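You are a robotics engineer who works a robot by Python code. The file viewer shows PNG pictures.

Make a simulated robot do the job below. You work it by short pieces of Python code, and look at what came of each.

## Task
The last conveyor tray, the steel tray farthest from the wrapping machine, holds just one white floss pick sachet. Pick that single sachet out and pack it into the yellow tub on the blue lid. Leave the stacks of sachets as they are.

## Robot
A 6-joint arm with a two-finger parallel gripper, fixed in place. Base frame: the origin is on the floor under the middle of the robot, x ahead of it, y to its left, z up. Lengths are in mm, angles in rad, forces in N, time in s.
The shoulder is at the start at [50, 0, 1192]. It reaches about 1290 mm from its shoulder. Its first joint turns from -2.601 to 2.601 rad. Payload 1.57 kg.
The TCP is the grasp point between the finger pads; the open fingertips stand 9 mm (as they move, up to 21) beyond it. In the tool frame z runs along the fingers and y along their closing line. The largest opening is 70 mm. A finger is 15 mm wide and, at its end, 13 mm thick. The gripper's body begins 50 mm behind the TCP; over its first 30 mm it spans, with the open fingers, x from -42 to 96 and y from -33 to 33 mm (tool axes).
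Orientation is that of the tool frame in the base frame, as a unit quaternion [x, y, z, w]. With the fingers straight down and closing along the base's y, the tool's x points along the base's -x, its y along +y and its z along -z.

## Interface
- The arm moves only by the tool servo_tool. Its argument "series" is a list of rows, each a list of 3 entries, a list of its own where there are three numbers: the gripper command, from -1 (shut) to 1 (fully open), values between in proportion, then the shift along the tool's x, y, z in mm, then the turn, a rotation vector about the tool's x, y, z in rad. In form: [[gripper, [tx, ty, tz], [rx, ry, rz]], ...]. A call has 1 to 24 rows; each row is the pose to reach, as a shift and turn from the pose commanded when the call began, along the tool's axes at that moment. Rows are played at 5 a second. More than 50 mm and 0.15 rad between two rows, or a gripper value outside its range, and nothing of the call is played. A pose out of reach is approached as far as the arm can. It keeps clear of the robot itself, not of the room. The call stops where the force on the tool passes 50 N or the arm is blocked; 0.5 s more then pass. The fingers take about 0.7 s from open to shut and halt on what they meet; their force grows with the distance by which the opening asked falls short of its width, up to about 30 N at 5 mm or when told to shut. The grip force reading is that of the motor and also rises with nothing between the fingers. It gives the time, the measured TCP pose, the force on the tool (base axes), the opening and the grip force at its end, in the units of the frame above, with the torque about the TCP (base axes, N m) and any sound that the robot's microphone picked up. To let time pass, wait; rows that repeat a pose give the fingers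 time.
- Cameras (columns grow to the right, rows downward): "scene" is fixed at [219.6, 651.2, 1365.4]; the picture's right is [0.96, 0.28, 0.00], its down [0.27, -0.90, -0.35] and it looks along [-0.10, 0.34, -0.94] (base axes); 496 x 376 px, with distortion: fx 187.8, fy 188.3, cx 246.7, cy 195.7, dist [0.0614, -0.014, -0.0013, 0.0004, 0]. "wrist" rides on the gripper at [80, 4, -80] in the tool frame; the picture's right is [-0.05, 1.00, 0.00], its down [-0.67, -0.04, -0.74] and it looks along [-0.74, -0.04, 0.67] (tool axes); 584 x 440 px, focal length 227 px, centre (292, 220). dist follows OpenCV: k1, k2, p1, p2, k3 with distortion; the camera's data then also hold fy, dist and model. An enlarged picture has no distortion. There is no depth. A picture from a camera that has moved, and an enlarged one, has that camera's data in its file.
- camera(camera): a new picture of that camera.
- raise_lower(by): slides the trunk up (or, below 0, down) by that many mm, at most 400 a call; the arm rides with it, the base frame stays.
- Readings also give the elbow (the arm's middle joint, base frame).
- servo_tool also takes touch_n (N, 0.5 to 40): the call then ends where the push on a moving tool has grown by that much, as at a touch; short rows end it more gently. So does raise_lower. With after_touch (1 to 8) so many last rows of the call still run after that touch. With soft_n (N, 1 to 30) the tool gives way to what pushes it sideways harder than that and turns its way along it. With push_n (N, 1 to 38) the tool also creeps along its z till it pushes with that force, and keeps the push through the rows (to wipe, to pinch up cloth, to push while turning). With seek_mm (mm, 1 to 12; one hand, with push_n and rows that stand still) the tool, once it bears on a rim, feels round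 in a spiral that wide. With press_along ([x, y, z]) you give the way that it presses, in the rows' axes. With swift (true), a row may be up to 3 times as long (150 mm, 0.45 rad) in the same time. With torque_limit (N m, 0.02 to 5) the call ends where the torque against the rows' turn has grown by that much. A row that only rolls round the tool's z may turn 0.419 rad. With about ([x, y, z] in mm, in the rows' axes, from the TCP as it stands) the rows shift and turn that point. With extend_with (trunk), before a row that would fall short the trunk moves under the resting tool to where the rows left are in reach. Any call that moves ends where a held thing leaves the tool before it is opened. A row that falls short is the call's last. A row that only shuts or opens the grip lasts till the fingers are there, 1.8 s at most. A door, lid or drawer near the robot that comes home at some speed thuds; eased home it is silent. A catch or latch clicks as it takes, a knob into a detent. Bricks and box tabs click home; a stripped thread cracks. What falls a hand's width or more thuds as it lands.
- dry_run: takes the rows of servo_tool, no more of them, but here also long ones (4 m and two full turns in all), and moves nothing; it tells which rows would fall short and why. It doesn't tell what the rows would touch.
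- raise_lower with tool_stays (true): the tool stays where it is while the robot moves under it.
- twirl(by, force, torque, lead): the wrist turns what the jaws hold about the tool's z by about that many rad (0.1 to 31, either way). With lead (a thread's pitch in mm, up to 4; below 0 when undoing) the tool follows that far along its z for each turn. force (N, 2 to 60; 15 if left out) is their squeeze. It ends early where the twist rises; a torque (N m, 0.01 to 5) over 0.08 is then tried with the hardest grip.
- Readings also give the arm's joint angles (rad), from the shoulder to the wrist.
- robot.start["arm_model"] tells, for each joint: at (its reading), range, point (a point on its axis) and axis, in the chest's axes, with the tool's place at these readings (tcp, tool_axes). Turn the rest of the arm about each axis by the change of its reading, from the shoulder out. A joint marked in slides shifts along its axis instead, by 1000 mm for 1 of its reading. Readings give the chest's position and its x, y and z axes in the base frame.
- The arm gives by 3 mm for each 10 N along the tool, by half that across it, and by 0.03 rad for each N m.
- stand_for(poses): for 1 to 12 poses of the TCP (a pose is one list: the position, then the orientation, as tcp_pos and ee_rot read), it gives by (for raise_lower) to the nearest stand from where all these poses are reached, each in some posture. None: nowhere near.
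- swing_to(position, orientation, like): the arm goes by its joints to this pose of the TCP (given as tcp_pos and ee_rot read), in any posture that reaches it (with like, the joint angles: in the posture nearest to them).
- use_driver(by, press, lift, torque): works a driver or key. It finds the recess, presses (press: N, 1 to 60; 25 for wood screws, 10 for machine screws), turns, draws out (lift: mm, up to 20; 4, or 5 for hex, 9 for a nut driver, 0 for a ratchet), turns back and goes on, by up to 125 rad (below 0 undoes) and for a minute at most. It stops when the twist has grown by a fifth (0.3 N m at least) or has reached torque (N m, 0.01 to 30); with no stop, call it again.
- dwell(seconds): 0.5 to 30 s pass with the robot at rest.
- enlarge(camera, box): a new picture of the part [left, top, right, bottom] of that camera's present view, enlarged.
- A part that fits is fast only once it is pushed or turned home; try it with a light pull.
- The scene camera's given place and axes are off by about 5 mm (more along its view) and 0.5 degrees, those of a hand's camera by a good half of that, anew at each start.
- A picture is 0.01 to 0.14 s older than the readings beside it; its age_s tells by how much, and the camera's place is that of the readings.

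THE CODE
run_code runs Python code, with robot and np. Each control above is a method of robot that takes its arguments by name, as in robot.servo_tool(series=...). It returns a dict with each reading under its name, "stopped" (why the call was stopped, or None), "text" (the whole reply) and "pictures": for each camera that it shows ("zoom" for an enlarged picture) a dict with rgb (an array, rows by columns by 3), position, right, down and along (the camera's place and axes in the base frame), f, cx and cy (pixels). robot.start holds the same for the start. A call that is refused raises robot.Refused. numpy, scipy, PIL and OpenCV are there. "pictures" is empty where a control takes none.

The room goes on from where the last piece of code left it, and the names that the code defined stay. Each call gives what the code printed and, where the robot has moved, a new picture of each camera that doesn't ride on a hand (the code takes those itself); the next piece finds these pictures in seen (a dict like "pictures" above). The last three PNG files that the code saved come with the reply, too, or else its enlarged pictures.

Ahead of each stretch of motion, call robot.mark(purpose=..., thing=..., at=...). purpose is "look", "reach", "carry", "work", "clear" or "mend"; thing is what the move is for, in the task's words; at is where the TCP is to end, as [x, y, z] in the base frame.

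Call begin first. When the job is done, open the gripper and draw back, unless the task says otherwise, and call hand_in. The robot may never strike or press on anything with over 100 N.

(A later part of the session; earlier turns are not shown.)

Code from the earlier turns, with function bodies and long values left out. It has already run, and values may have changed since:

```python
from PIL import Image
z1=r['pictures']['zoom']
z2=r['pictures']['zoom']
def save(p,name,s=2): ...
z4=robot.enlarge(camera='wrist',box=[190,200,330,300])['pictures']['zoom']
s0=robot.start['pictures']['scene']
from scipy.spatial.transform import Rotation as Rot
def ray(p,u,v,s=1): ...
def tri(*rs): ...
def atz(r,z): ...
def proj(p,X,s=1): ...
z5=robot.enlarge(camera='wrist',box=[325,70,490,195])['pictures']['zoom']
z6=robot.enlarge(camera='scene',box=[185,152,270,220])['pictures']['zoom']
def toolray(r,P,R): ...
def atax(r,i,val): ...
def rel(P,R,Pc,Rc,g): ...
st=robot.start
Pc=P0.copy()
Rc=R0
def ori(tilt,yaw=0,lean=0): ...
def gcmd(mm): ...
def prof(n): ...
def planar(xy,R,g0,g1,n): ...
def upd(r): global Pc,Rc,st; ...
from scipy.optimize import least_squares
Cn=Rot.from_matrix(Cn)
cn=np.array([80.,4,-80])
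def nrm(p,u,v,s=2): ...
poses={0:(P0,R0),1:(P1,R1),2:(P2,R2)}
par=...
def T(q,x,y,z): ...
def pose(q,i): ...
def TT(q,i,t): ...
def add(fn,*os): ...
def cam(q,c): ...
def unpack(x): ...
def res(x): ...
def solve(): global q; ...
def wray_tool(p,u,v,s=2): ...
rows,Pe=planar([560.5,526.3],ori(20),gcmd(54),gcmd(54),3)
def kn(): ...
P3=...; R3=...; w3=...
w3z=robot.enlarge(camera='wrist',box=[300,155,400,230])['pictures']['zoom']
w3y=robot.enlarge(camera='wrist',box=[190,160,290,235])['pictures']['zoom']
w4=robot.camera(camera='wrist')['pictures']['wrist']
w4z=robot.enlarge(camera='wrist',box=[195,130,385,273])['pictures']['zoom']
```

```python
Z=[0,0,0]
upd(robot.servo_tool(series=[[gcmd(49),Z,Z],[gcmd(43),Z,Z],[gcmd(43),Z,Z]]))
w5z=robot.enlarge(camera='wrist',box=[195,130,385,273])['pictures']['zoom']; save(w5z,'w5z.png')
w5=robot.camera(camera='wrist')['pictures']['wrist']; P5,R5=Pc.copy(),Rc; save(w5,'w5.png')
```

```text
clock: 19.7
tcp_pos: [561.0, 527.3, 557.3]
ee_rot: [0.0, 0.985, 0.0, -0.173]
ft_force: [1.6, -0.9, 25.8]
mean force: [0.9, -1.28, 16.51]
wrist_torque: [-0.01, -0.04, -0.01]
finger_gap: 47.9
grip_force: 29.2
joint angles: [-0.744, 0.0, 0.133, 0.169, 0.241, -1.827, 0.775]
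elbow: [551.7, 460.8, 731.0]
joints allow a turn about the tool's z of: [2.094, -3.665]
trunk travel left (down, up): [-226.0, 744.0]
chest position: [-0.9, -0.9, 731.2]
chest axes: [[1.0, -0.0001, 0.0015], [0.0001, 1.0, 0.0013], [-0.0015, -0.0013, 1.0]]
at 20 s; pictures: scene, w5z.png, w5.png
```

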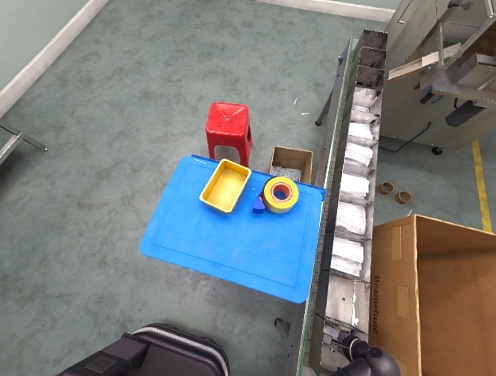

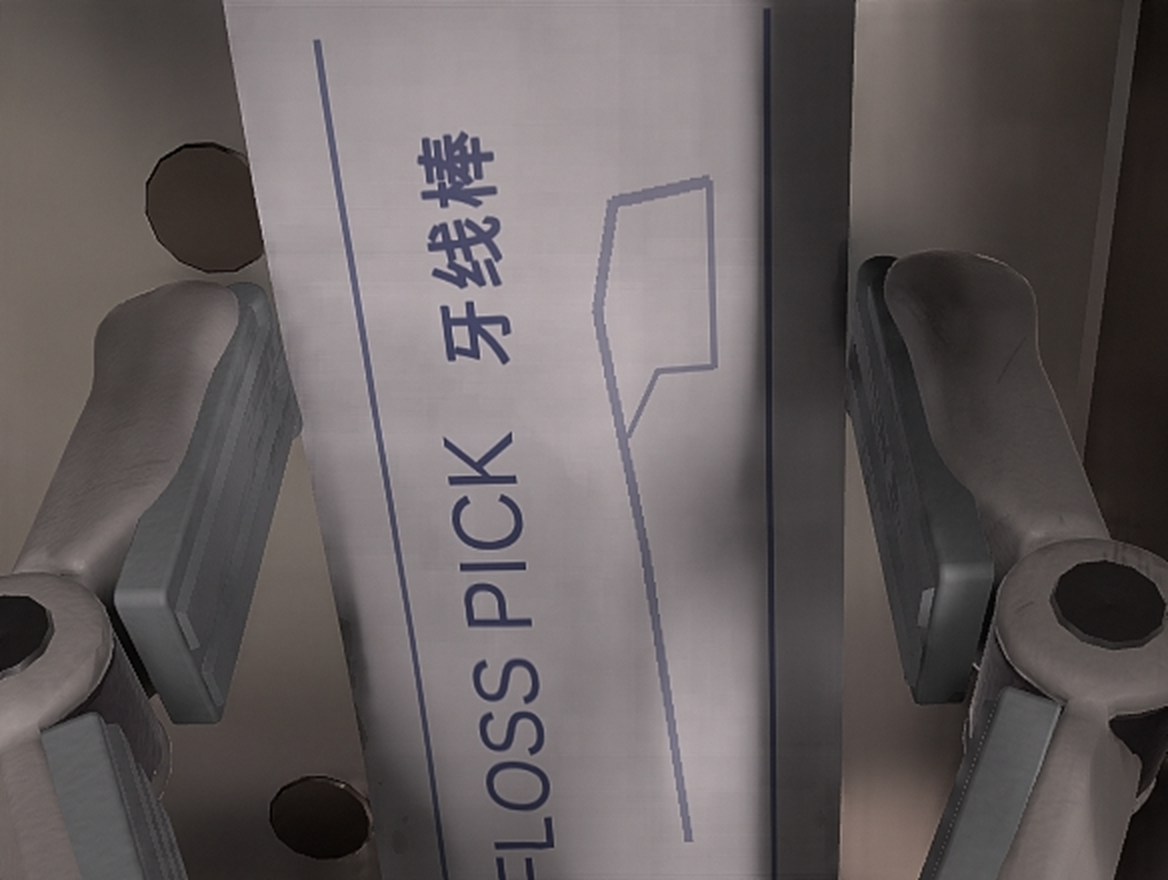

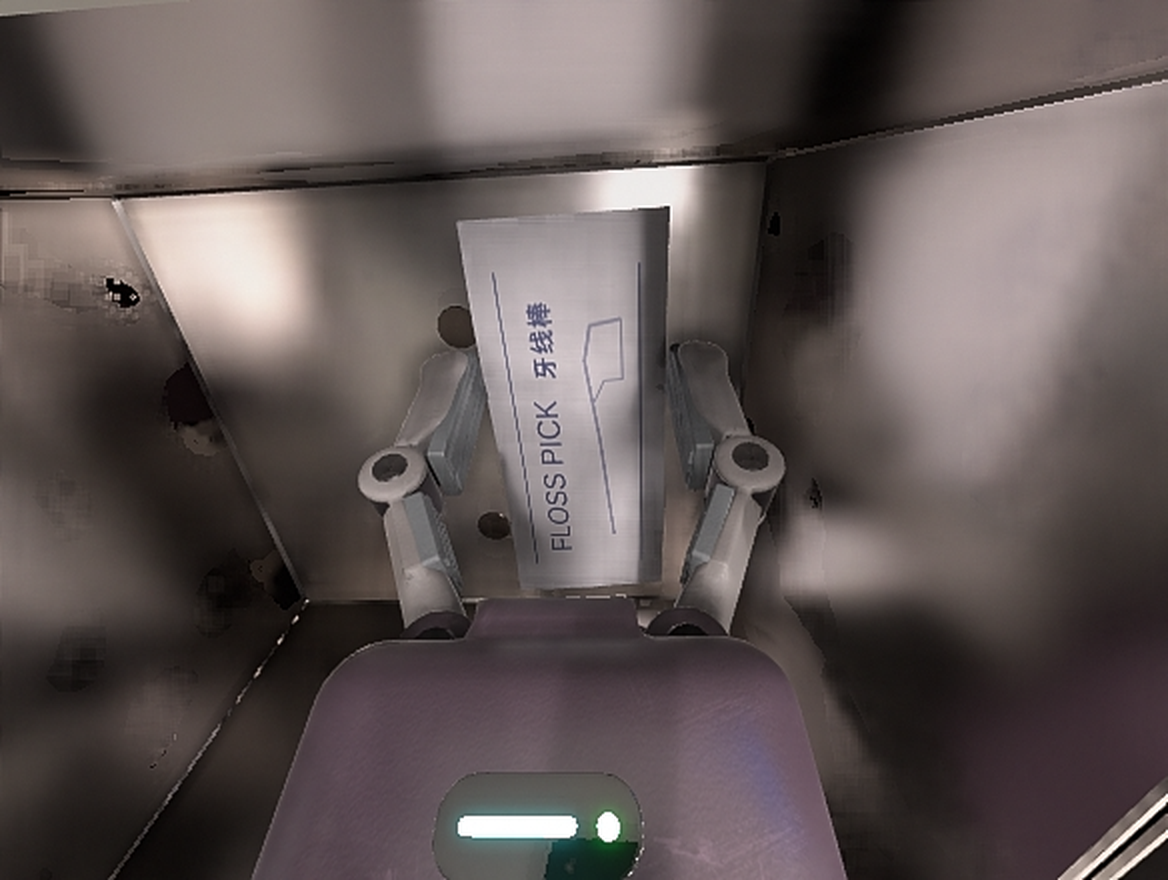

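```python
robot.mark(purpose='carry',thing='single white floss pick sachet, to the yellow tub',at=[70,898,710])
upd(robot.raise_lower(by=20))
w6=robot.camera(camera='wrist')['pictures']['wrist']; P6,R6=Pc.copy(),Rc; save(w6,'w6.png')
if not st['stopped'] and st['finger_gap']>45 and st['grip_force']>12:
    upd(robot.raise_lower(by=float(805-Pc[2])))
    w7=robot.camera(camera='wrist')['pictures']['wrist']; P7,R7=Pc.copy(),Rc; save(w7,'w7.png')
    s7=robot.enlarge(camera='scene',box=[310,290,424,376])['pictures']['zoom']; save(s7,'s7.png')
```

```text
clock: 20.5
tcp_pos: [560.1, 528.7, 576.1]
ee_rot: [0.0, 0.985, 0.0, -0.172]
ft_force: [0.5, 0.8, -0.1]
wrist_torque: [0.03, 0.0, 0.03]
finger_gap: 47.9
grip_force: 28.3
joint angles: [-0.745, 0.0, 0.131, 0.169, 0.241, -1.824, 0.777]
elbow: [548.9, 459.2, 752.2]
trunk travel left (down, up): [-246.0, 724.0]
chest position: [0.1, 0.3, 751.0]
chest axes: [[1.0, -0.0001, 0.0001], [0.0001, 1.0, 0.0], [-0.0001, 0.0, 1.0]]
clock: 23.4
tcp_pos: [560.5, 527.8, 804.4]
ee_rot: [0.0, 0.985, 0.0, -0.172]
ft_force: [1.0, -0.2, 0.8]
wrist_torque: [0.03, 0.01, 0.01]
finger_gap: 47.9
grip_force: 27.9
joint angles: [-0.745, 0.0, 0.131, 0.168, 0.241, -1.824, 0.775]
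elbow: [549.8, 462.1, 979.6]
trunk travel left (down, up): [-475.0, 495.0]
chest position: [0.2, 0.1, 979.7]
chest axes: [[1.0, 0.0, 0.0001], [0.0, 1.0, -0.0001], [-0.0001, 0.0001, 1.0]]
at 23 s; pictures: scene, w6.png, w7.png, s7.png
```

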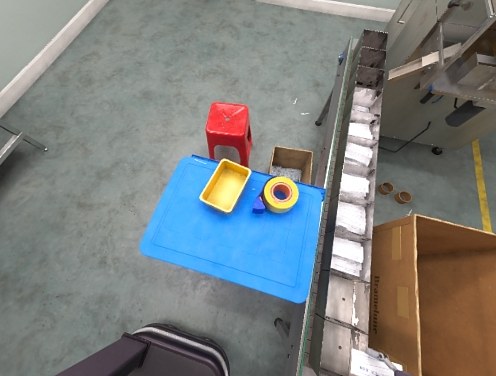

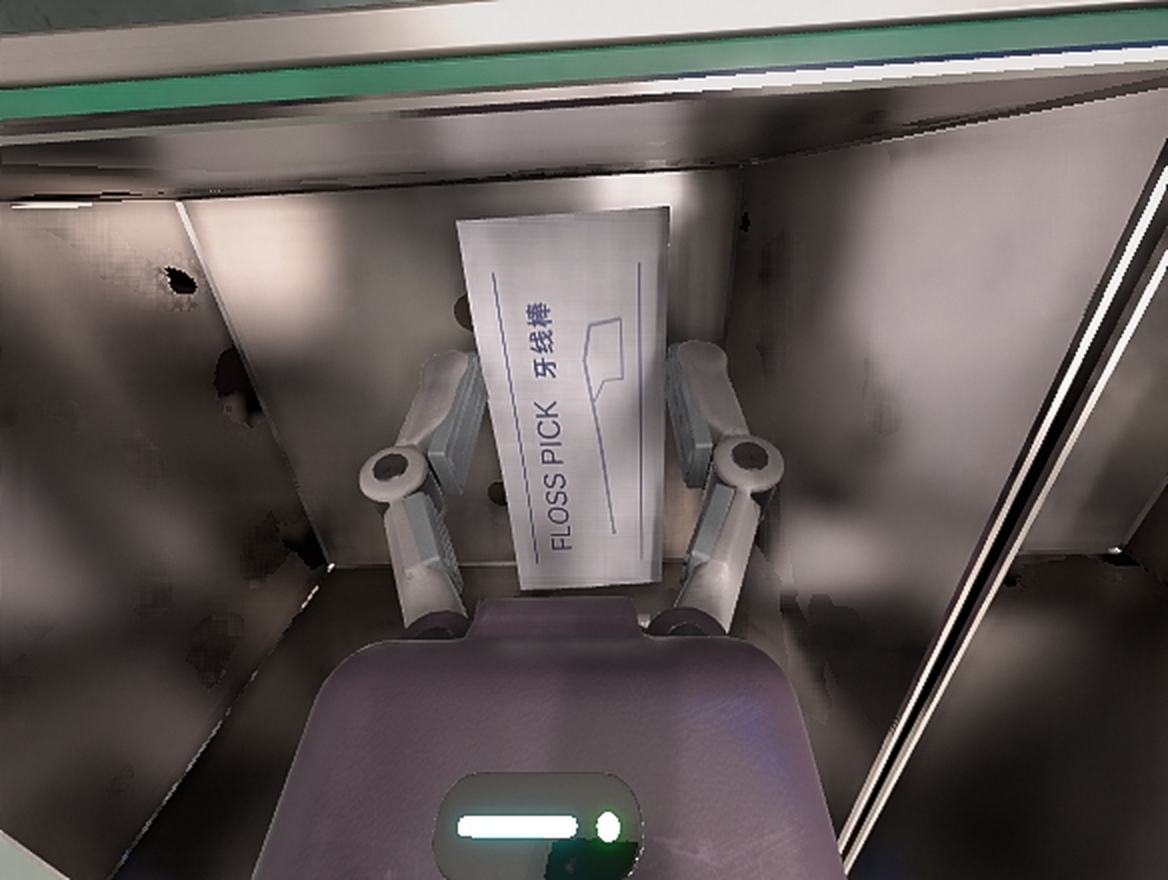

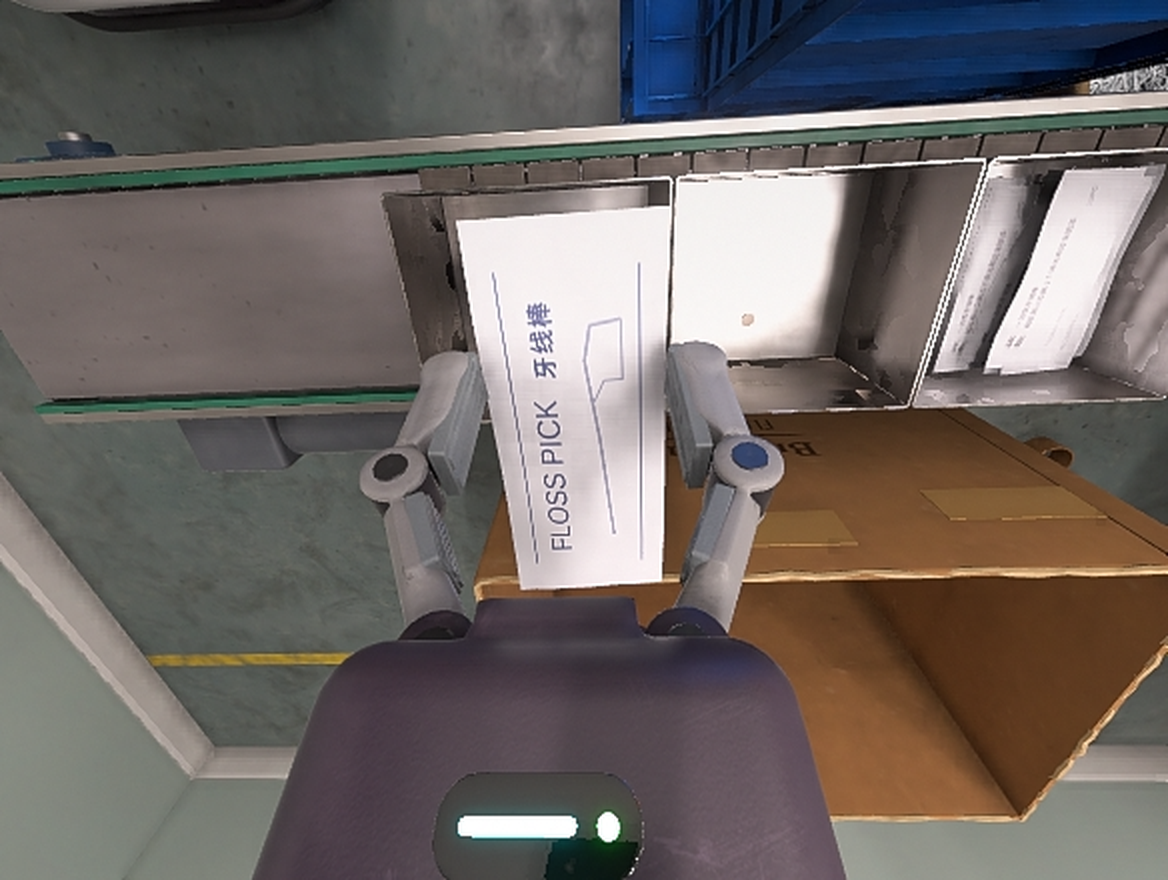

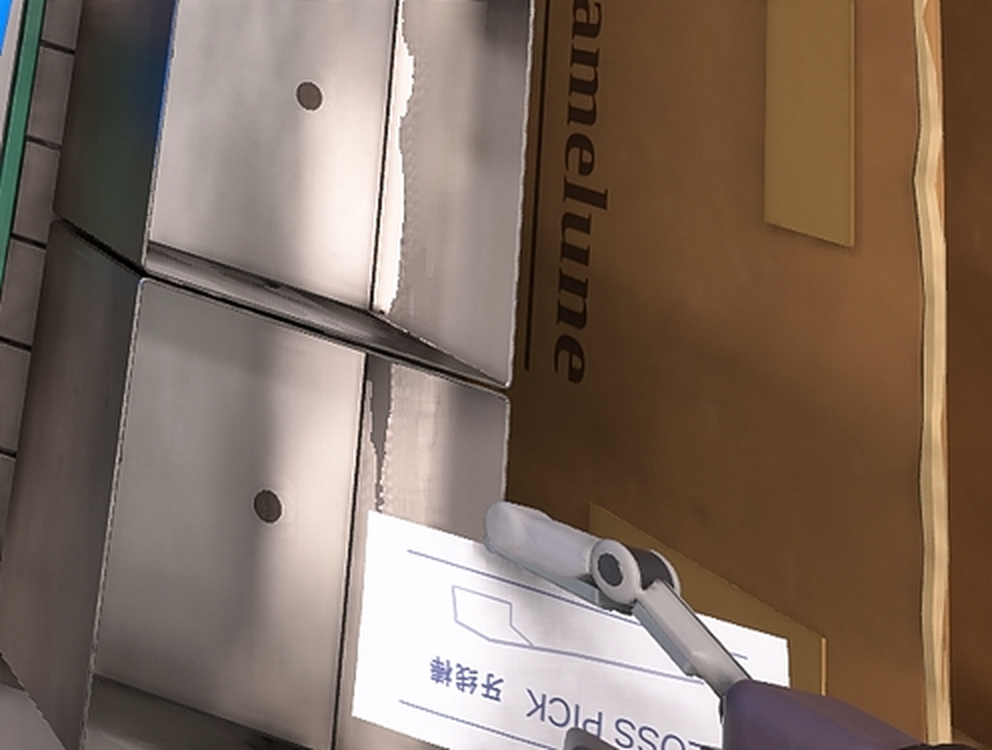

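```python
def cray(c,p,u,v,s=2):
    if isinstance(c,tuple):
        P,R=c; o,Rr=P+R.apply(cn+q['dw']),R*Cn*Rot.from_rotvec(q['rw'])
    else: o,Rr=cam(q,c)
    d=Rr.apply([*nrm(p,u,v,s),1]); return o,d/np.linalg.norm(d)
# inner rim points: (camera, picture, u, v, axis, sign); axis 0 = across (+x), 1 = along (+y)
rim=[('s',z6,420,130,0,-1),('s',z6,222,465,0,-1),('s',z6,722,250,0,1),('s',z6,535,615,0,1),('s',z6,490,98,1,1),('s',z6,700,188,1,1),('s',z6,235,525,1,-1),('s',z6,460,633,1,-1),
(0,z5,340,207,0,-1),(0,z5,980,284,0,-1),(0,z5,170,681,0,1),(0,z5,690,730,0,1),(0,z5,220,285,1,-1),(0,z5,120,615,1,-1),(0,z5,1022,355,1,1),(0,z5,795,685,1,1)]
def fr(x,rim):
    c=x[:2]; a=x[2]; ax=[np.array([np.sin(a),-np.cos(a)]),np.array([np.cos(a),np.sin(a)])]
    return [(atz(cray(cc,p,u,v),x[3])[:2]-c)@ax[i]-sg*x[4+i] for cc,p,u,v,i,sg in rim]
so=least_squares(fr,[69,898,1.42,745,55,85],args=(rim,)); tub=so.x; print(tub,np.degrees(tub[2]),so.fun)
print('lid',tri(cray('s',z1,105,150,1),cray(0,z4,570,385)))
print('rib',tri(cray('s',z6,208,60),cray(0,z5,985,203)),tri(cray('s',z6,287,80),cray(0,z5,985,203)))
for z in (685,690): print([atz(cray('s',z6,u,v),z) for u,v in [(450,205),(262,530),(500,187),(700,268)]],[atz(cray(0,z5,u,v),z) for u,v in [(145,555),(630,600),(700,565),(865,275)]])
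ya=np.degrees(tub[2]); tgt=tub[:2]-15.5*np.array([np.cos(tub[2]),np.sin(tub[2])])
rows,Pe=planar(tgt,ori(20,ya-1),gcmd(43),gcmd(43),22)
print(robot.dry_run(series=rows)['text'],Pe)
```

```text
[ 72.4 897.5   1.4 750.4  55.9  85.8] 80.97125252934272 [-0.2  0.4 -0.4  1.1 -0.7 -1.2 -0.3 -1.2 -0.5  0.3 -0.7 -0.   0.7  0.8
  0.8  1. ]
lid (array([421.1, 605.2, 687. ]), [0.5, 0.5])
rib (array([-16.5, 927.4, 822.9]), [8.5, 8.5]) (array([ -4.2, 946.1, 792. ]), [6.5, 6.5])
[array([ 27.6, 976.4, 685. ]), array([  6. , 837.7, 685. ]), array([ 42.9, 988.8, 685. ]), array([123.3, 977.7, 685. ])] [array([120.7, 826.1, 685. ]), array([142.4, 965.2, 685. ]), array([132.1, 980.8, 685. ]), array([ 54.1, 991.1, 685. ])]
[array([ 29. , 974.1, 690. ]), array([  7.6, 836.4, 690. ]), array([ 44.2, 986.3, 690. ]), array([124. , 975.4, 690. ])] [array([117.7, 825. , 690. ]), array([139. , 962.3, 690. ]), array([128.9, 977.7, 690. ]), array([ 51.9, 987.9, 690. ])]
every row is in reach [ 70.  882.2 804.6]
at 23 s; pictures: scene
```

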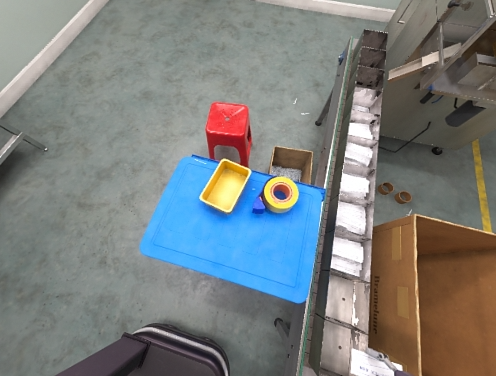

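```python
robot.mark(purpose='carry',thing='single white floss pick sachet, to the yellow tub',at=[70,882,708])
upd(robot.servo_tool(series=rows))
w8=robot.camera(camera='wrist')['pictures']['wrist']; P8,R8=Pc.copy(),Rc; save(w8,'w8.png')
```

```text
clock: 28.4
tcp_pos: [70.7, 882.5, 805.5]
ee_rot: [-0.632, 0.755, -0.113, -0.134]
ft_force: [1.0, -0.3, -0.6]
wrist_torque: [-0.01, 0.01, 0.01]
finger_gap: 47.9
grip_force: 28.1
joint angles: [-1.536, 0.0, 0.218, 0.25, 0.051, -1.92, 0.152]
elbow: [78.2, 844.2, 976.0]
joints allow a turn about the tool's z of: [2.793, -3.142]
trunk travel left (down, up): [-475.0, 495.0]
chest position: [0.1, 0.1, 979.5]
chest axes: [[1.0, 0.0, 0.0002], [0.0, 1.0, -0.0001], [-0.0002, 0.0001, 1.0]]
at 28 s; pictures: scene, w8.png
```

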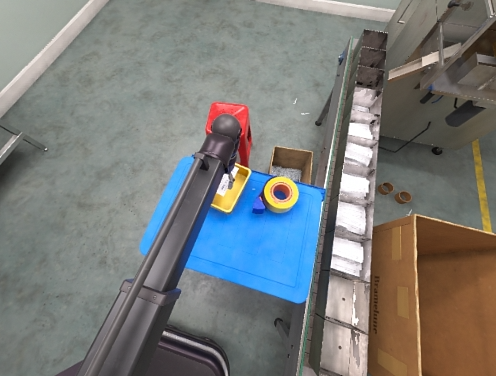

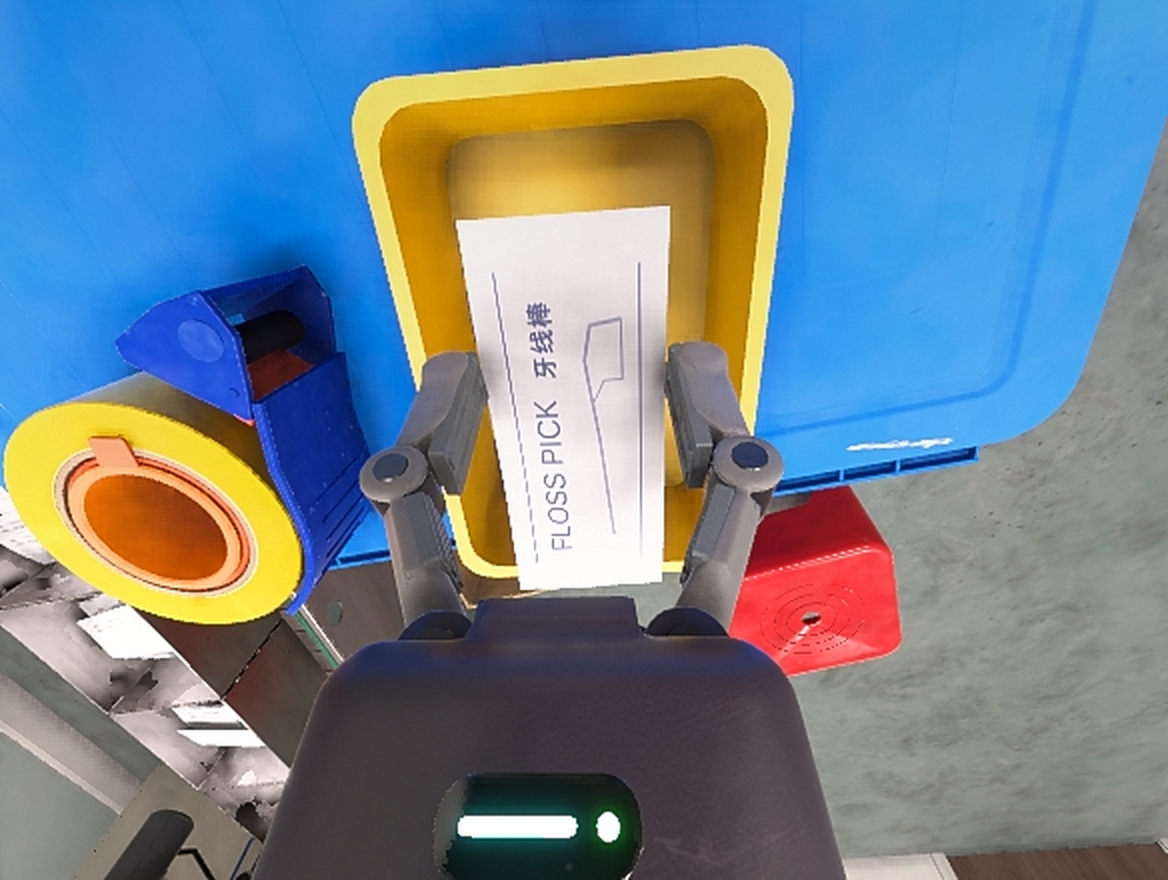

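```python
c8=(P8,R8)
rim2=rim+[(c8,w8,383,170,0,1),(c8,w8,420,335,0,1),(c8,w8,765,150,0,-1),(c8,w8,745,350,0,-1),(c8,w8,440,100,1,-1),(c8,w8,710,78,1,-1),(c8,w8,505,565,1,1),(c8,w8,672,560,1,1)]
so=least_squares(fr,tub,args=(rim2,)); tub=so.x; print(tub,np.degrees(tub[2]),so.fun)
tgt=tub[:2]-15.5*np.array([np.cos(tub[2]),np.sin(tub[2])]); print(tgt,Pc)
if np.linalg.norm(tgt-Pc[:2])<4:
    upd(robot.raise_lower(by=float(722-Pc[2])))
    if not st['stopped']:
        upd(robot.raise_lower(by=-20,touch_n=2))
    w9=robot.camera(camera='wrist')['pictures']['wrist']; P9,R9=Pc.copy(),Rc; save(w9,'w9.png')
```

```text
[ 72.3 897.6   1.4 750.6  55.9  85.8] 80.89367640237862 [-0.1  0.7 -0.4  1.2 -0.9 -1.2 -0.4 -1.2 -0.4  0.3 -0.7 -0.2  0.6  0.8
  0.6  0.9 -0.4  0.4 -0.2 -0.3 -0.1  0.3  0.   0.5]
[ 69.9 882.3] [ 70.7 882.5 805.5]
clock: 29.9
tcp_pos: [71.2, 884.3, 721.4]
ee_rot: [-0.632, 0.755, -0.113, -0.134]
ft_force: [-0.5, -0.1, 0.0]
wrist_torque: [0.01, 0.02, 0.0]
finger_gap: 47.9
grip_force: 28.6
joint angles: [-1.536, 0.0, 0.218, 0.25, 0.052, -1.92, 0.152]
elbow: [78.0, 849.7, 897.2]
trunk travel left (down, up): [-391.0, 579.0]
chest position: [-1.2, -0.7, 896.4]
chest axes: [[1.0, 0.0, 0.0002], [0.0, 1.0, -0.0001], [-0.0002, 0.0001, 1.0]]
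clock: 31.4
tcp_pos: [70.9, 884.8, 710.8]
ee_rot: [-0.633, 0.755, -0.113, -0.133]
ft_force: [1.2, 2.0, 6.1]
wrist_torque: [0.05, 0.01, -0.02]
finger_gap: 47.9
grip_force: 28.9
joint angles: [-1.536, 0.0, 0.218, 0.25, 0.052, -1.918, 0.152]
elbow: [78.3, 847.8, 882.4]
trunk travel left (down, up): [-380.0, 590.0]
chest position: [-0.7, -0.3, 885.5]
chest axes: [[1.0, 0.0, 0.0003], [0.0, 1.0, 0.0004], [-0.0003, -0.0004, 1.0]]
stopped: the force on the tool changed by as much as was asked; the commanded pose is now the measured one
at 31 s; pictures: scene, w9.png
```

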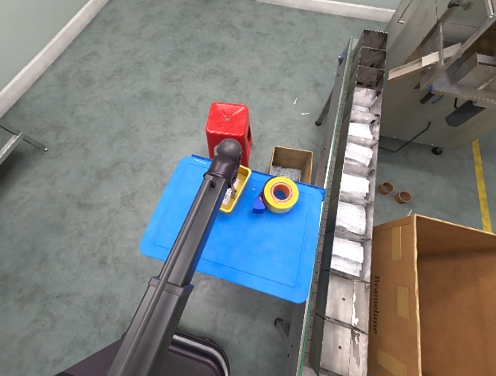

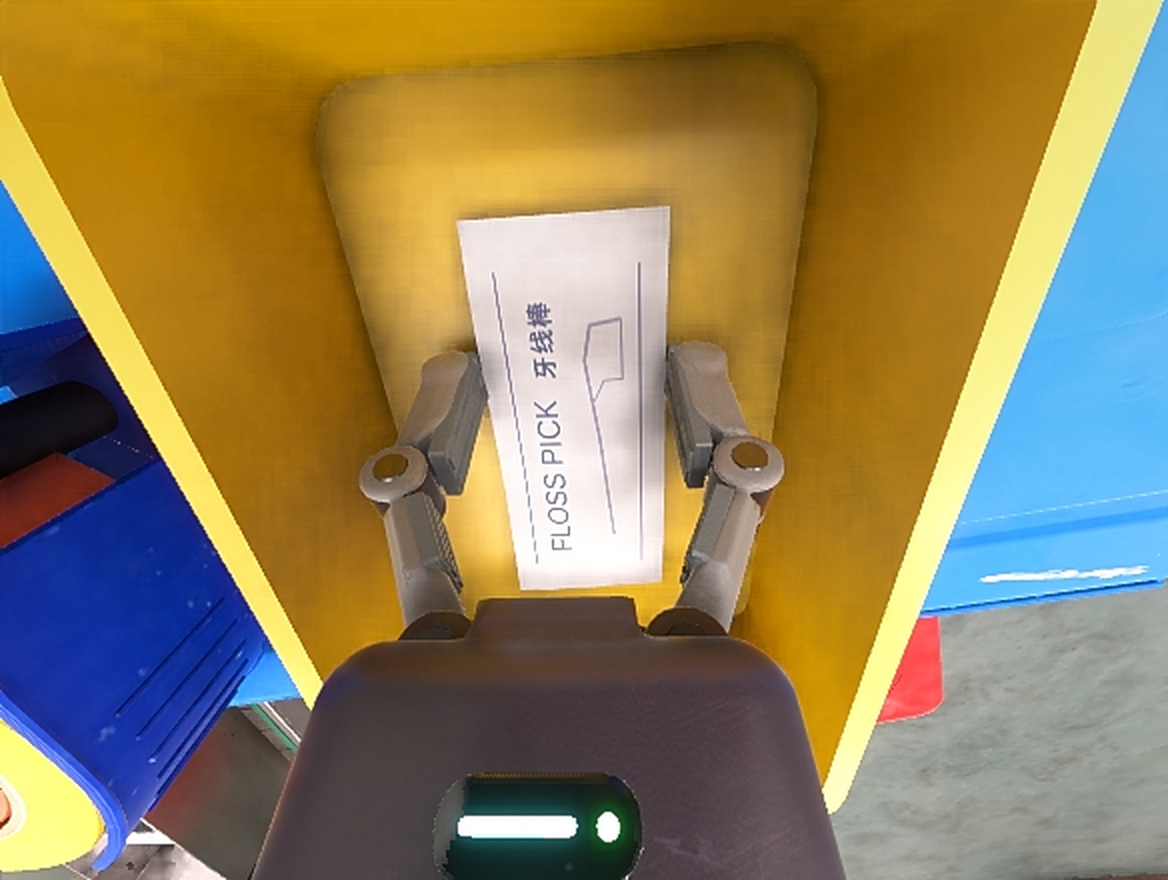

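```python
robot.mark(purpose='clear',thing='floss pick sachet in the yellow tub',at=[71,885,880])
upd(robot.servo_tool(series=[[gcmd(60),Z,Z]]))
if st['finger_gap']>54:
    upd(robot.raise_lower(by=170))
w10=robot.camera(camera='wrist')['pictures']['wrist']; save(w10,'w10.png')
e1=robot.enlarge(camera='scene',box=[290,256,410,376])['pictures']['zoom']
e2=robot.enlarge(camera='scene',box=[170,130,330,250])['pictures']['zoom']
Image.fromarray(np.vstack([np.hstack([z1['rgb'],e1['rgb']]),np.hstack([z2['rgb'],e2['rgb']])])).save('cmp.png')
sE=robot.camera(camera='scene')['pictures']['scene']
Image.fromarray(np.hstack([s0['rgb'][20:376,300:400],sE['rgb'][20:376,300:400]])).resize((600,1068),Image.LANCZOS).save('cmp2.png')
```

```text
clock: 32.4
tcp_pos: [70.7, 884.8, 710.4]
ee_rot: [-0.632, 0.755, -0.113, -0.134]
ft_force: [0.3, -0.1, 0.5]
mean force: [0.45, 0.03, 2.08]
wrist_torque: [0.02, 0.0, 0.01]
finger_gap: 60.1
grip_force: 0.1
joint angles: [-1.536, 0.0, 0.218, 0.25, 0.052, -1.92, 0.152]
elbow: [77.7, 845.3, 886.9]
joints allow a turn about the tool's z of: [2.793, -3.142]
trunk travel left (down, up): [-379.0, 591.0]
chest position: [-0.7, 0.1, 885.6]
chest axes: [[1.0, 0.0, 0.0002], [0.0, 1.0, -0.0001], [-0.0002, 0.0001, 1.0]]
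clock: 34.9
tcp_pos: [70.4, 884.5, 879.2]
ee_rot: [-0.632, 0.755, -0.113, -0.134]
ft_force: [-0.4, 0.0, 0.4]
wrist_torque: [0.01, 0.01, 0.01]
finger_gap: 60.1
grip_force: 0.0
joint angles: [-1.538, 0.0, 0.218, 0.25, 0.052, -1.918, 0.152]
elbow: [79.7, 849.9, 1054.0]
trunk travel left (down, up): [-549.0, 421.0]
chest position: [0.9, 0.0, 1054.1]
chest axes: [[1.0, 0.0, 0.0002], [0.0, 1.0, -0.0002], [-0.0002, 0.0002, 1.0]]
at 35 s; pictures: scene, w10.png, cmp.png, cmp2.png
```

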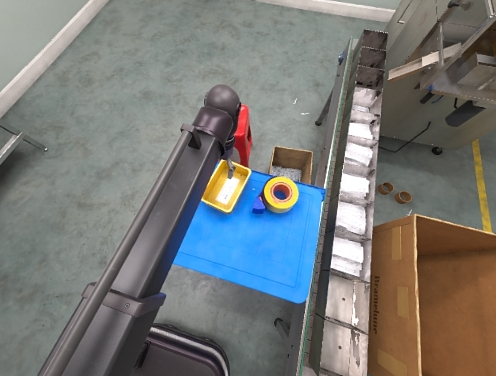

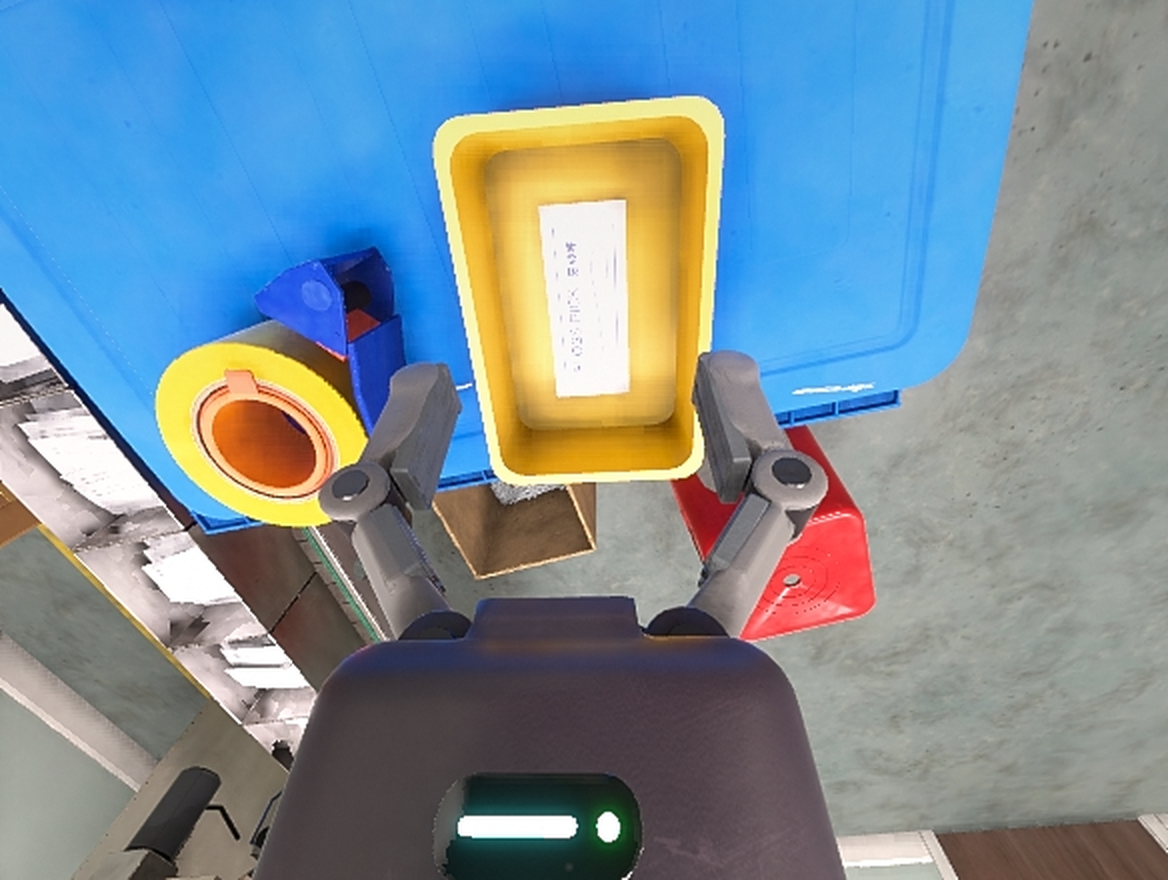

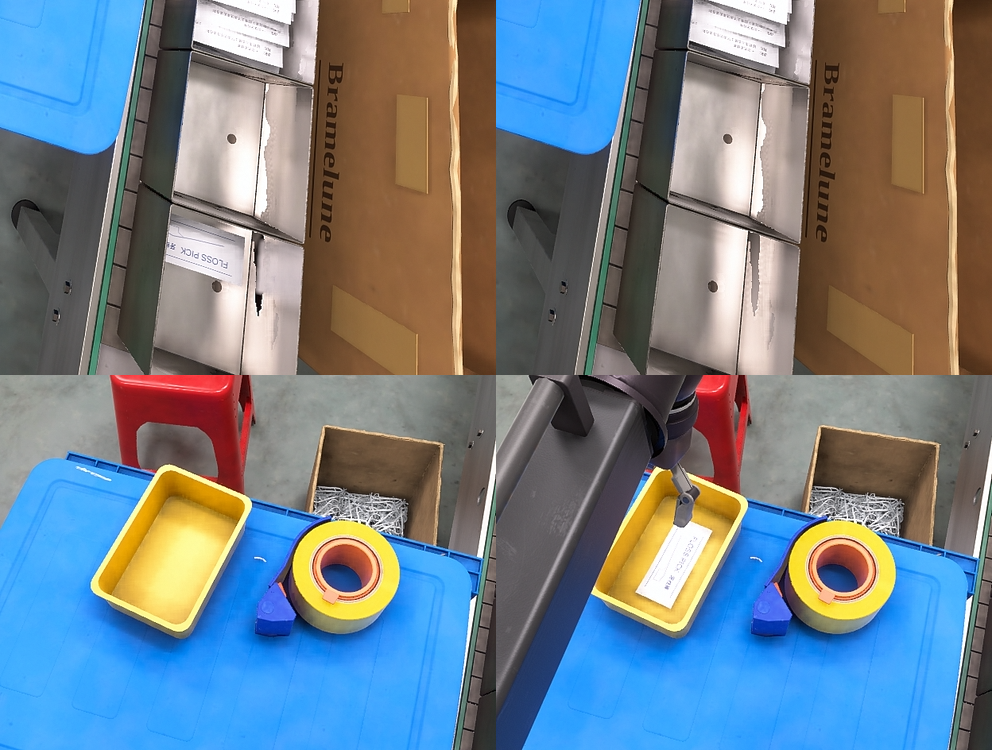

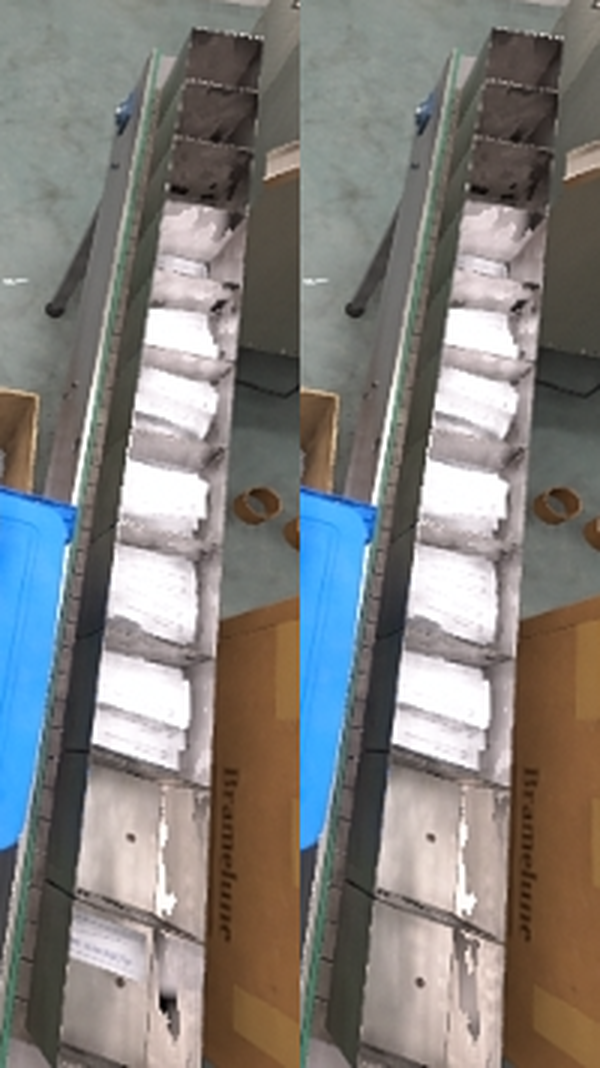

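Request:
hand_in()

```text
Handed in.
```

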